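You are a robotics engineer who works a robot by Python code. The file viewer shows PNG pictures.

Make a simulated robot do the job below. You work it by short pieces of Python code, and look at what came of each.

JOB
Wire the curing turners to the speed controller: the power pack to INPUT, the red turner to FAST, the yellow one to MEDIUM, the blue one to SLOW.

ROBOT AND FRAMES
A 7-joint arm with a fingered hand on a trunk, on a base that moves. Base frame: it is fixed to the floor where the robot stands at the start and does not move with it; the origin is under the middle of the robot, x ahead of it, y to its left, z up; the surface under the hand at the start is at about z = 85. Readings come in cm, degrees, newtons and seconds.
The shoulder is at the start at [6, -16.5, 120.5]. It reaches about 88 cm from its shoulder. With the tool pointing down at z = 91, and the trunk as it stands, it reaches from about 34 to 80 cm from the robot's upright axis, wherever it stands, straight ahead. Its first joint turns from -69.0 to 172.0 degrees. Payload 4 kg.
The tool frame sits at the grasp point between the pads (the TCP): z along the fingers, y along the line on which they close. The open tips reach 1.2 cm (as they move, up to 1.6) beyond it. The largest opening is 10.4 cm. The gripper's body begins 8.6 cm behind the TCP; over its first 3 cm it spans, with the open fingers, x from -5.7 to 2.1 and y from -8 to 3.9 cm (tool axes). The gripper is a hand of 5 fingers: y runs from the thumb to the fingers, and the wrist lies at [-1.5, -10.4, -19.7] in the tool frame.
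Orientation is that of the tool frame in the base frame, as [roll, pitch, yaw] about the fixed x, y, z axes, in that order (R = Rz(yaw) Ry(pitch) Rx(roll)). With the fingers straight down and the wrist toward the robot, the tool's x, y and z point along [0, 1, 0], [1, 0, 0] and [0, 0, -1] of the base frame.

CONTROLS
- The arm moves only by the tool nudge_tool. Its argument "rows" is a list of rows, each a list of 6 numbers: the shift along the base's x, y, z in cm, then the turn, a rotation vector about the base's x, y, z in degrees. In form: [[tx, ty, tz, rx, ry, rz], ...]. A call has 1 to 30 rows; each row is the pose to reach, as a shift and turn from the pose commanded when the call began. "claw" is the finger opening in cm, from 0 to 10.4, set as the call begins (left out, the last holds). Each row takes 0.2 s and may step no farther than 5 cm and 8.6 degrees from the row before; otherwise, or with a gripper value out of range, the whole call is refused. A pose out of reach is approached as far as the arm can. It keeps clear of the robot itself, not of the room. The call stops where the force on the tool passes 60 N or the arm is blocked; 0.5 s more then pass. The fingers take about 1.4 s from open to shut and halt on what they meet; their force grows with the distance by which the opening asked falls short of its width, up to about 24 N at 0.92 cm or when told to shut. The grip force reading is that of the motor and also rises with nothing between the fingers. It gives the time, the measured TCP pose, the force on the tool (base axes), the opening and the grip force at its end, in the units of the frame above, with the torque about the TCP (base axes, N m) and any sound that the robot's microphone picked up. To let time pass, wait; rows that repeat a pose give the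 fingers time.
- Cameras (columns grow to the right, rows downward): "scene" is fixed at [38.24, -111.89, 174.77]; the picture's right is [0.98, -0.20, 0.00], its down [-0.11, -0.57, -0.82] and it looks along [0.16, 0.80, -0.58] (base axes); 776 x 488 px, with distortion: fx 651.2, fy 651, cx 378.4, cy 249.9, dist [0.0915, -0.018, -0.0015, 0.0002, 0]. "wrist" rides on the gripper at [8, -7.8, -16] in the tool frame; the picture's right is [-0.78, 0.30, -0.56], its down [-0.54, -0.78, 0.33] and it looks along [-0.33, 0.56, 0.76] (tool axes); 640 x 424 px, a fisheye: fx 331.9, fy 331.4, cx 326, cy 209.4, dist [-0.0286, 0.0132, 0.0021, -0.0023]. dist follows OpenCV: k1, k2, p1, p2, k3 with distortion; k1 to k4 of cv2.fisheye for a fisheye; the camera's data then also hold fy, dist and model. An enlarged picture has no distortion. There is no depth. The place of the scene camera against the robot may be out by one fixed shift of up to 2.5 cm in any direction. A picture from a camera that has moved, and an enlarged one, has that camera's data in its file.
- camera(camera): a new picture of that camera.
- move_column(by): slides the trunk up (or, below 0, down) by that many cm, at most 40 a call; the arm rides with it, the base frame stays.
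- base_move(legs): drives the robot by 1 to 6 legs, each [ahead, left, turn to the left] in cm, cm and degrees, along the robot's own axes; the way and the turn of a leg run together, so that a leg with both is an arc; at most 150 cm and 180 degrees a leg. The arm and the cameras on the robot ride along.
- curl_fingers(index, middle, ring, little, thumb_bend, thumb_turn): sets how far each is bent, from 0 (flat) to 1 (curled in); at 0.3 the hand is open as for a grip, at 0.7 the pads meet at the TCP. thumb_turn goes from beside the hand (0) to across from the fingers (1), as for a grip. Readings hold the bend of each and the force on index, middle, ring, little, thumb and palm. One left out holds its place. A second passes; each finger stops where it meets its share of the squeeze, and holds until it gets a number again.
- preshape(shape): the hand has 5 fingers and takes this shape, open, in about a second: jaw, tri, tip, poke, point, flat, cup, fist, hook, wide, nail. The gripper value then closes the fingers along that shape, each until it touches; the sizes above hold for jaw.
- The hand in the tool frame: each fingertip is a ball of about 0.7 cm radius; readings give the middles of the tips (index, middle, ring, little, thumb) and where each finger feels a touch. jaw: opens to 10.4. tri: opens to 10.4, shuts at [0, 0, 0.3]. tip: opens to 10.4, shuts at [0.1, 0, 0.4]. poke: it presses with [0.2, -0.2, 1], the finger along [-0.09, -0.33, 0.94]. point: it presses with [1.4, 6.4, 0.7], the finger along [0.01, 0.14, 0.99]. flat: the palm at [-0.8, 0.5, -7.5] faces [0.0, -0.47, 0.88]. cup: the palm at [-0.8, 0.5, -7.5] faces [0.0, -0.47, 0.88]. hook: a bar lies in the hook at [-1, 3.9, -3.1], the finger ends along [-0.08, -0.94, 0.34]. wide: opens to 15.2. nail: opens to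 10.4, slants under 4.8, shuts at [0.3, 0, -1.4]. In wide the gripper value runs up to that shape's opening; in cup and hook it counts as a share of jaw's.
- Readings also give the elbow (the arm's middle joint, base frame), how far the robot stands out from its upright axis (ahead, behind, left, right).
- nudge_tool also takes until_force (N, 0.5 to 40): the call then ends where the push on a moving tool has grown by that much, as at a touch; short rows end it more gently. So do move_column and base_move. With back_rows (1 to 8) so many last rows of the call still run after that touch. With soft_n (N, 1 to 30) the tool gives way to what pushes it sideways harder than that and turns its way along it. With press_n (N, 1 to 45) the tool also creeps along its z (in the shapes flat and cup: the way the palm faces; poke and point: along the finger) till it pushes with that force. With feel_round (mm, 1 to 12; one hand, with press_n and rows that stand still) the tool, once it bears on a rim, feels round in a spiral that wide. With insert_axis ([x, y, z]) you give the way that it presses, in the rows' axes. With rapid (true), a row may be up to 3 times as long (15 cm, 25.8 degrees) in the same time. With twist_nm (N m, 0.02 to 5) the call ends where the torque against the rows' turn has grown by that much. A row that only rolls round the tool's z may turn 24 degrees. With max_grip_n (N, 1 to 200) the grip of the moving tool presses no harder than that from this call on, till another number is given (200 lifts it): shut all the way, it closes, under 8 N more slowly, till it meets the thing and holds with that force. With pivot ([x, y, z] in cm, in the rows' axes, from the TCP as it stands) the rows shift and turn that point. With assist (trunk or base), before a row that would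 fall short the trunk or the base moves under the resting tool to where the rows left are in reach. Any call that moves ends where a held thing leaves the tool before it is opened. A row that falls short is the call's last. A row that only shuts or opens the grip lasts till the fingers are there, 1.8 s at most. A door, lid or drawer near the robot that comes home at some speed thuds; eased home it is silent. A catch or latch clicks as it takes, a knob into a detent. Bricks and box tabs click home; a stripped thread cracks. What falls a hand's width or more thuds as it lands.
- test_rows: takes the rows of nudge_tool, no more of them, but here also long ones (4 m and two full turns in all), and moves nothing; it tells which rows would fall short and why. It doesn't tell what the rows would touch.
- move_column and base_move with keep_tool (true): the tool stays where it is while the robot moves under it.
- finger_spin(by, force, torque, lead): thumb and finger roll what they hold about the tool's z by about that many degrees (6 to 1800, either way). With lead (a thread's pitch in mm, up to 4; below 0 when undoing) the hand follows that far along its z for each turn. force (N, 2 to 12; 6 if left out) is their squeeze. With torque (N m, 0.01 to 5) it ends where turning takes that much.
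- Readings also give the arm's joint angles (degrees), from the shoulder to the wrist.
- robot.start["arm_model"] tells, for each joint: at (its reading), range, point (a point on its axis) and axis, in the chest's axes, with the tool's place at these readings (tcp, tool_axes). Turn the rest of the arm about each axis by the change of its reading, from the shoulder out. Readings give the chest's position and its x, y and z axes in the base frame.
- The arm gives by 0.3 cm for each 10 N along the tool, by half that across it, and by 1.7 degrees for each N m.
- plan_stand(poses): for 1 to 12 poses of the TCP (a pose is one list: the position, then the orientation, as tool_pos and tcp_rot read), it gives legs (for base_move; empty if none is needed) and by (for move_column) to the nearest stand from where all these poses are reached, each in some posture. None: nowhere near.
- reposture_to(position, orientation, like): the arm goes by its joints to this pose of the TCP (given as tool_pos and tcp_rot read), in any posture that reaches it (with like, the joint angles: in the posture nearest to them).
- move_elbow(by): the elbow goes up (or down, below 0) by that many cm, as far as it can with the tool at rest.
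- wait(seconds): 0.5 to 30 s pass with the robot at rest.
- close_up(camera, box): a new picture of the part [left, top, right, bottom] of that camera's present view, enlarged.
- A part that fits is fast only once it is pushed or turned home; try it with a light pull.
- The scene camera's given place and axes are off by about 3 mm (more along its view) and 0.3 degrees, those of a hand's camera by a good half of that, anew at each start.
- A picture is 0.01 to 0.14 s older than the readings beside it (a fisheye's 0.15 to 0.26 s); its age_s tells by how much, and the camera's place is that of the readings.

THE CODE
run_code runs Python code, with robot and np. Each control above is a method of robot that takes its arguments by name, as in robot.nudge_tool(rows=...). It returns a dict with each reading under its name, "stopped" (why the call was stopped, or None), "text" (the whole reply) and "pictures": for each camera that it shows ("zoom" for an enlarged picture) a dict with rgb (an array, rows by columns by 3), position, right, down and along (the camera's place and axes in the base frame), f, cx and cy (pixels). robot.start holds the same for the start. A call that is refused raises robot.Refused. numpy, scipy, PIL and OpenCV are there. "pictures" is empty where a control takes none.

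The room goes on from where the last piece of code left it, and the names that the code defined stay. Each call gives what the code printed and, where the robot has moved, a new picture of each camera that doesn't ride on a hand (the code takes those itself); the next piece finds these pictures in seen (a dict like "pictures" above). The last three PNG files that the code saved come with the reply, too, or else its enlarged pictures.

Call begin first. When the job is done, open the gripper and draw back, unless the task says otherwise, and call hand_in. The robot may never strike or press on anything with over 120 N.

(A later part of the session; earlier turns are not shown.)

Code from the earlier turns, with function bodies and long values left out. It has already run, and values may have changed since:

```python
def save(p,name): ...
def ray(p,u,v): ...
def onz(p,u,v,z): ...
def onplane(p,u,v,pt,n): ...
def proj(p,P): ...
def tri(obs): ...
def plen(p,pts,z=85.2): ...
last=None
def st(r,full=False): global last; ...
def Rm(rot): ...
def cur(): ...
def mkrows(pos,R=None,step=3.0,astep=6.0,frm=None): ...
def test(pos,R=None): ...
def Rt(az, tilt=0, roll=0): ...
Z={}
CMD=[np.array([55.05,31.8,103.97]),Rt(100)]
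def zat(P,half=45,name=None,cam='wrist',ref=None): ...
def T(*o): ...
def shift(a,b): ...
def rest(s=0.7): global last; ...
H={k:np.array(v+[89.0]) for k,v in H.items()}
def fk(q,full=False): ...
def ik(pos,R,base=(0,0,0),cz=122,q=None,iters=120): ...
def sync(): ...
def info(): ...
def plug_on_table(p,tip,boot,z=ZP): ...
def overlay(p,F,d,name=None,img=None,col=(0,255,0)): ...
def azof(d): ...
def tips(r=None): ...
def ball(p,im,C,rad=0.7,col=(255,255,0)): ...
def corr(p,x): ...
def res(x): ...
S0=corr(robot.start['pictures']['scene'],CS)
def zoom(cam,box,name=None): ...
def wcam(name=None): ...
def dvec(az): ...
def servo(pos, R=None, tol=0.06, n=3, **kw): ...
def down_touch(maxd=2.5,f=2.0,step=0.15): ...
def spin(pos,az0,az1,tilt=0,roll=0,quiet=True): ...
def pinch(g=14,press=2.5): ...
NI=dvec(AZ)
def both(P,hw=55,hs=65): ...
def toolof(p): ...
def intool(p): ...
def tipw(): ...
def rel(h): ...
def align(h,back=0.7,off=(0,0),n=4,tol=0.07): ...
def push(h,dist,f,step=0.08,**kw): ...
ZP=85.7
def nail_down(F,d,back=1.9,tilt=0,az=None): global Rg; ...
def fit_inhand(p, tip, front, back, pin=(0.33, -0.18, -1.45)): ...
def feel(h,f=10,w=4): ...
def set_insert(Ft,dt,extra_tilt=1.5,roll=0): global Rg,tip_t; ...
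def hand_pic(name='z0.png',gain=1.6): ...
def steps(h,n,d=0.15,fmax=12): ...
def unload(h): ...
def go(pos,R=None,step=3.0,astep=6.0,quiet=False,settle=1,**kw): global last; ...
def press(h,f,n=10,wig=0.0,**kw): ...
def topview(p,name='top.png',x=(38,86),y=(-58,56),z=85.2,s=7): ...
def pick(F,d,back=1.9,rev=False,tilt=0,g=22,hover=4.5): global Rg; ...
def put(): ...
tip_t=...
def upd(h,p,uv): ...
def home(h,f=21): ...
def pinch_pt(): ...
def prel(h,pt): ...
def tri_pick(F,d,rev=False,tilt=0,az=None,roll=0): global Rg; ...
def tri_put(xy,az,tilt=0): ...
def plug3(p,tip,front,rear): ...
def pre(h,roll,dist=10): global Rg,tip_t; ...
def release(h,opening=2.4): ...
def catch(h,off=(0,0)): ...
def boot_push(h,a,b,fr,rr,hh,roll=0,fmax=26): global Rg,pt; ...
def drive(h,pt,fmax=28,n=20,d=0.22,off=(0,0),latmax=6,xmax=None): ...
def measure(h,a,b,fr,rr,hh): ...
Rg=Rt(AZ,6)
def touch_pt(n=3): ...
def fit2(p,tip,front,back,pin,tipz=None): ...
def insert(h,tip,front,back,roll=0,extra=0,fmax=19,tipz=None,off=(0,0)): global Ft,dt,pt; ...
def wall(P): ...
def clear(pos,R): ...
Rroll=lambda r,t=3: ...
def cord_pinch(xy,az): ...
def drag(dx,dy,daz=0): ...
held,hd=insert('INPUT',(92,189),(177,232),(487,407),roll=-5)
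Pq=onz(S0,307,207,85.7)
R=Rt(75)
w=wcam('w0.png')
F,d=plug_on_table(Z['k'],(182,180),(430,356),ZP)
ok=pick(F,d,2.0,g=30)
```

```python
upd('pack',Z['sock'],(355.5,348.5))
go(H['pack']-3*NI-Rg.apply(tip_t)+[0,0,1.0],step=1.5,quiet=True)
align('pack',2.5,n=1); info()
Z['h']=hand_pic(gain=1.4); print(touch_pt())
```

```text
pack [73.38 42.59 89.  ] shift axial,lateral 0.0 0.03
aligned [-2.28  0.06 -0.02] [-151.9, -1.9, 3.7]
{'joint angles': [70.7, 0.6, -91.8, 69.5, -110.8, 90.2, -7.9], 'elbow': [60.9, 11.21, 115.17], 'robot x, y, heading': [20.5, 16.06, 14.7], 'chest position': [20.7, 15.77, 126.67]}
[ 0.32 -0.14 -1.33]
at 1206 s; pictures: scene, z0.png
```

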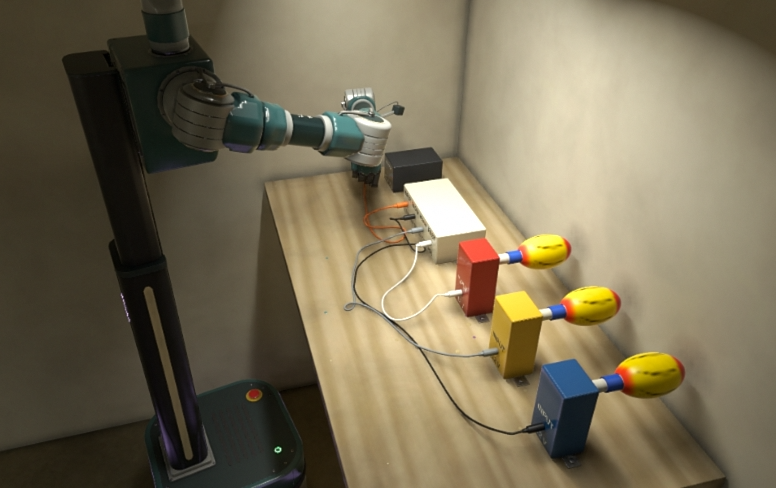

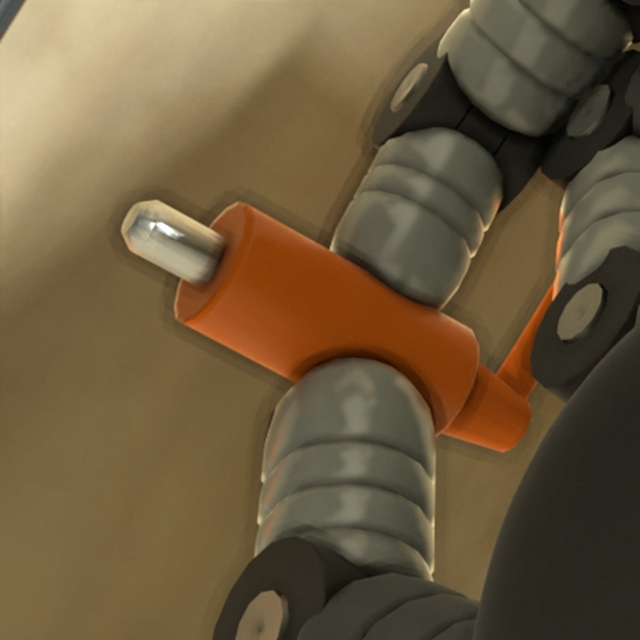

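```python
held,hd=insert('pack',(126,221),(211,263),(518,428),roll=28)
if held:
    release('pack',2.4); a,b=both(H['pack']-1.5*NI,45)
```

```text
touch [ 0.32 -0.17 -1.33]
front [ 2.08 -0.27 -1.25] dir [ 1.   -0.04  0.05] tip [ 3.02 -0.31 -1.2 ] res [-0.1 -0.7  0.1  0.6  0.1 -0.  -0.3  0.2 -0.1 -0.3]
tip_t [ 3.02 -0.31 -1.2 ] plug dir [ 1.    0.08 -0.  ] yaw -2.3 pitch 2.8
aligned [-0.84  0.01  0.04] [-152.1, -1.7, 1.1]
 in [-0.6  -0.06  0.04] [-0.13 -0.04 -0.04]
 in [-0.51  0.09 -0.  ] [ 0.08 -0.18  0.  ]
 in [-0.19 -0.1   0.13] [-0.4   0.03  0.09]
 in [-0.06 -0.04 -0.05] [ 0.05  0.29 -0.18]
 in [-0.02 -0.18  0.08] [-1.14  1.94  0.79]
 in [ 0.09  0.01 -0.02] [-3.2   1.18  0.9 ]
 in [ 0.32 -0.12 -0.16] [-4.55  0.63  0.99]
 in [ 0.36 -0.01 -0.14] [-5.76  0.11  0.55]
 in [ 0.41  0.11 -0.04] [-8.   -0.43  0.17]
 pull [ 0.37  0.1  -0.  ] [-3.68 -0.2   0.43]
 pull [0.42 0.09 0.06] [-4.32  0.31  1.31]
 pull [0.26 0.06 0.07] [-0.71  2.07  1.6 ]
 pull [0.23 0.06 0.05] [1.09 2.86 1.69]
 pull [ 0.32 -0.01 -0.02] [4.03 3.06 1.58]
held True
[ 0.33 -0.2  -1.33]
[-2.31  0.02 -0.03] F [-2.87  0.84  0.45] T [-0.02, -0.08, 0.01] thumb [0.33, -1.3, -1.45] op 0.59 ff 22.7 22.2 []
[-2.4   0.08 -0.01] F [-6.27  0.03  0.08] T [0.06, -0.1, -0.03] thumb [0.28, -1.19, -1.5] op 0.59 ff 22.6 21.9 []
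[-2.33 -0.16  0.25] F [-8.6  -0.31 -0.19] T [-0.02, -0.12, -0.06] thumb [0.23, -1.19, -1.47] op 0.59 ff 22.4 21.3 []
[-2.06  0.05 -0.02] F [-11.96  -0.97   0.45] T [0.04, -0.2, -0.09] thumb [0.23, -1.19, -1.47] op 0.59 ff 23.5 21.4 []
SOUND ['snap']
[-1.74  0.03  0.1 ] F [-8.68 -1.49 -0.09] T [0.03, -0.12, -0.09] thumb [0.23, -1.19, -1.47] op 0.59 ff 23.4 20.9 ['heard: snap']
[-1.74  0.03  0.1 ] F [-8.73 -1.42 -0.09] T [0.04, -0.11, -0.08] thumb [0.23, -1.19, -1.47] op 0.59 ff 23.4 21.0 []
[-1.7   0.07  0.02] F [-12.38  -0.52   1.95] T [0.0, -0.15, -0.1] thumb [0.23, -1.19, -1.47] op 0.59 ff 22.8 22.3 []
[-1.61  0.12  0.06] F [-16.03  -0.85   0.84] T [0.02, -0.2, -0.1] thumb [0.23, -1.19, -1.47] op 0.59 ff 23.1 21.6 []
unloaded [ 0.84 -0.02  0.12] [-1.33  1.81  0.11]
t 1246.9 pos [63.65, 40.94, 92.56] rot [-152.1, -1.5, 1.2] F [0.1, -0.1, 0.7] T [-0.01, 0.02, 0.0] open 2.44 gf 0.1 ff [0.0, 0.0, 0.0, 0.0, 0.0, 0.0] stop None
at 1248 s; pictures: scene, z0.png, z1.png
```

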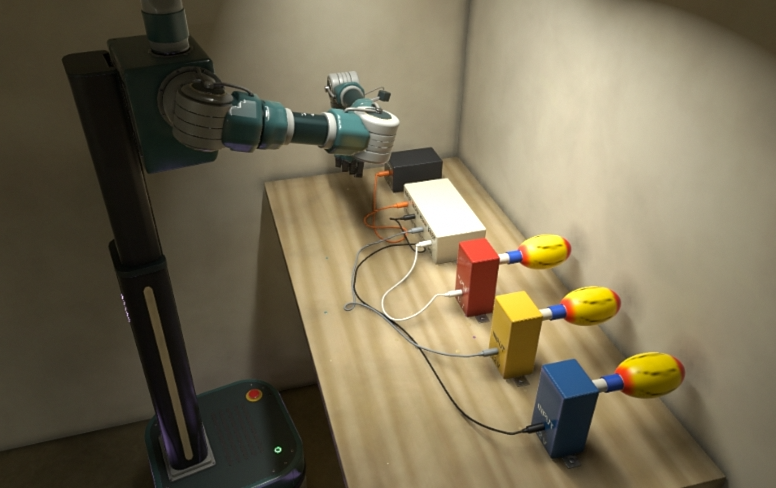

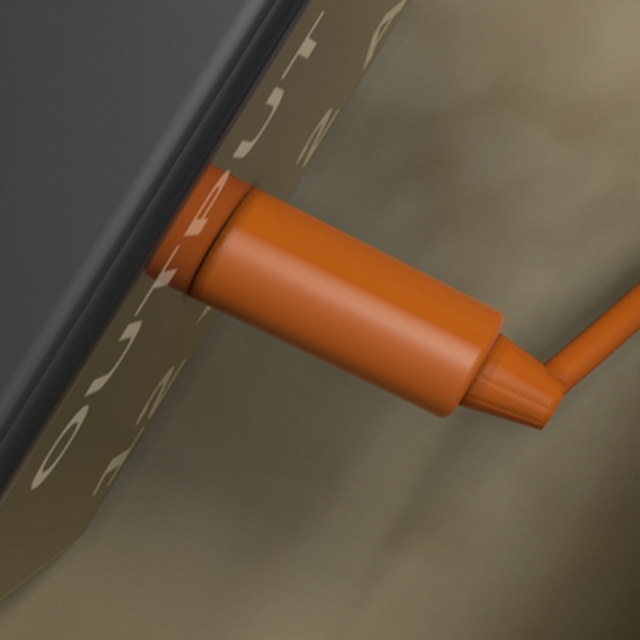

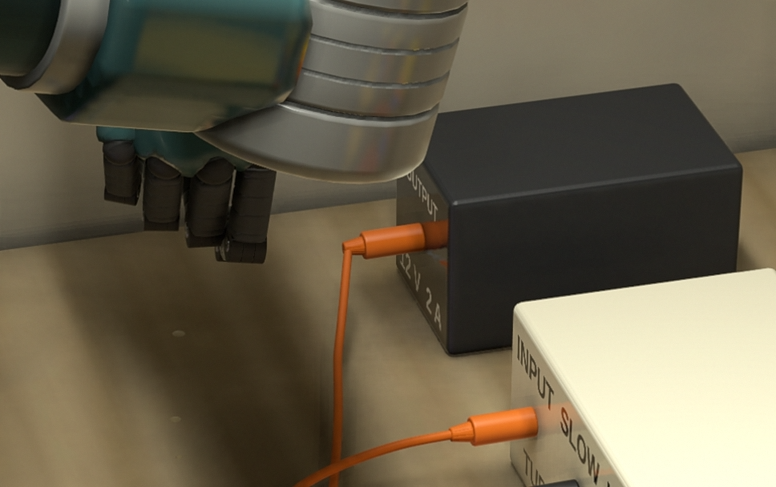

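```python
sync()
go([62,32,102],Rt(15,0,20),quiet=True)
go([60,16,110],Rt(50),quiet=True)
st(robot.preshape(shape='jaw'))
go(CMD[0],claw=10.4,settle=4,quiet=True)
st(robot.base_move(legs=[[0,0,-14.7],[-20,-10,0]])); sync(); info(); st(last)
rest(3)
a=zoom('scene',[345,150,465,270],'z0.png')
b=zoom('scene',[420,265,600,455],'z1.png')
c=zoom('scene',[300,140,620,470],'z2.png')
```

```text
t 1252.8 pos [59.82, 16.07, 110.08] rot [-180.0, 0.1, 50.1] F [0.9, 0.4, 0.6] T [-0.01, 0.01, 0.01] open 9.68 gf 0.1 ff [0.0, 0.1, 0.0, 0.1, 0.0, 0.0] stop None
t 1257.2 pos [39.25, -3.9, 110.09] rot [-179.9, 0.1, 35.1] F [0.1, 0.3, 0.3] T [0.02, -0.01, 0.01] open 10.27 gf 0.0 ff [0.0, 0.0, 0.0, 0.0, 0.1, 0.0] stop None
{'joint angles': [120.7, 28.6, -114.7, 135.2, -92.4, 99.0, -25.1], 'elbow': [33.73, -25.31, 142.6], 'robot x, y, heading': [1.15, 6.16, -0.1], 'chest position': [1.25, 5.65, 127.82]}
t 1257.7 pos [39.21, -3.91, 110.09] rot [-179.9, 0.1, 35.1] F [0.1, 0.7, -0.3] T [-0.01, 0.01, 0.01] open 10.27 gf 0.0 ff [0.0, 0.1, 0.1, 0.0, 0.1, 0.0] stop None
at 1261 s; pictures: scene, z0.png, z1.png, z2.png
```

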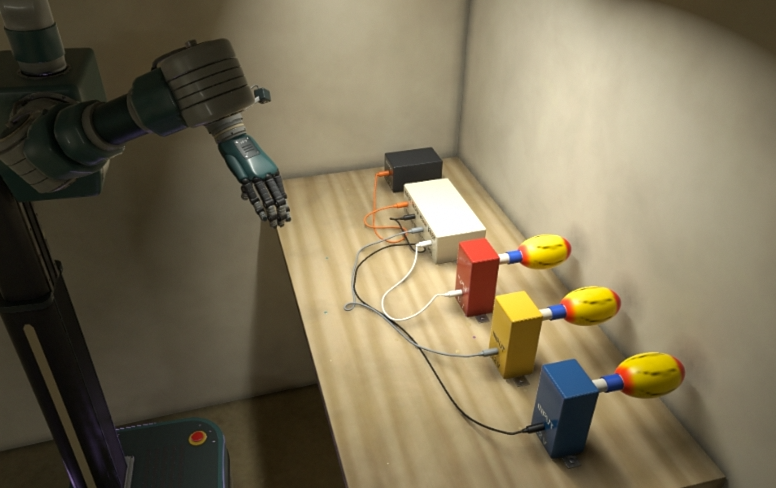

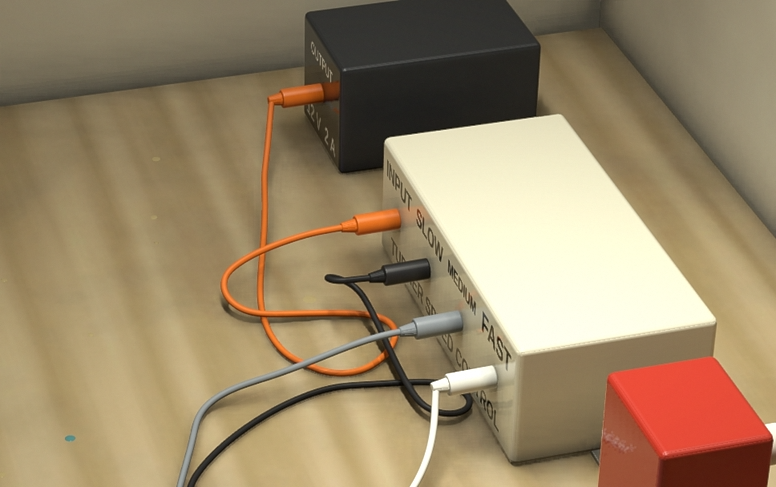

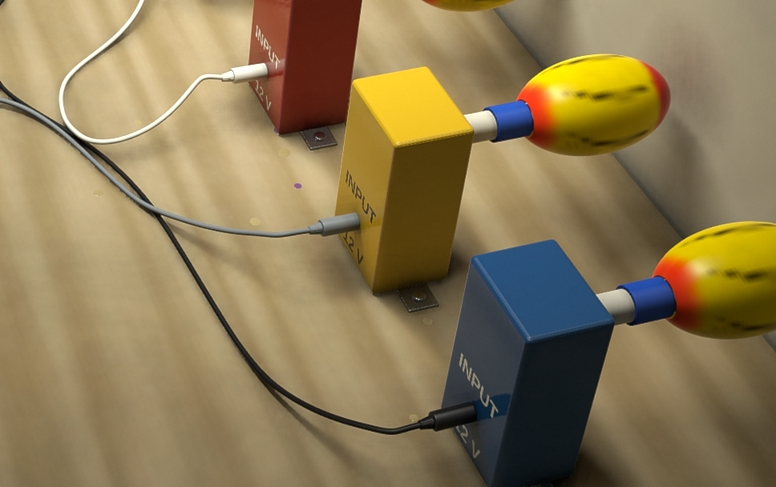

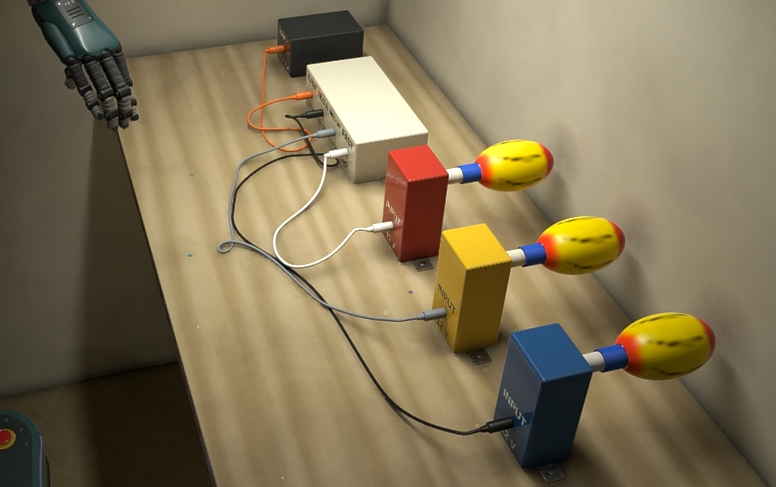

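Request:
hand_in()

```text
Handed in.
```

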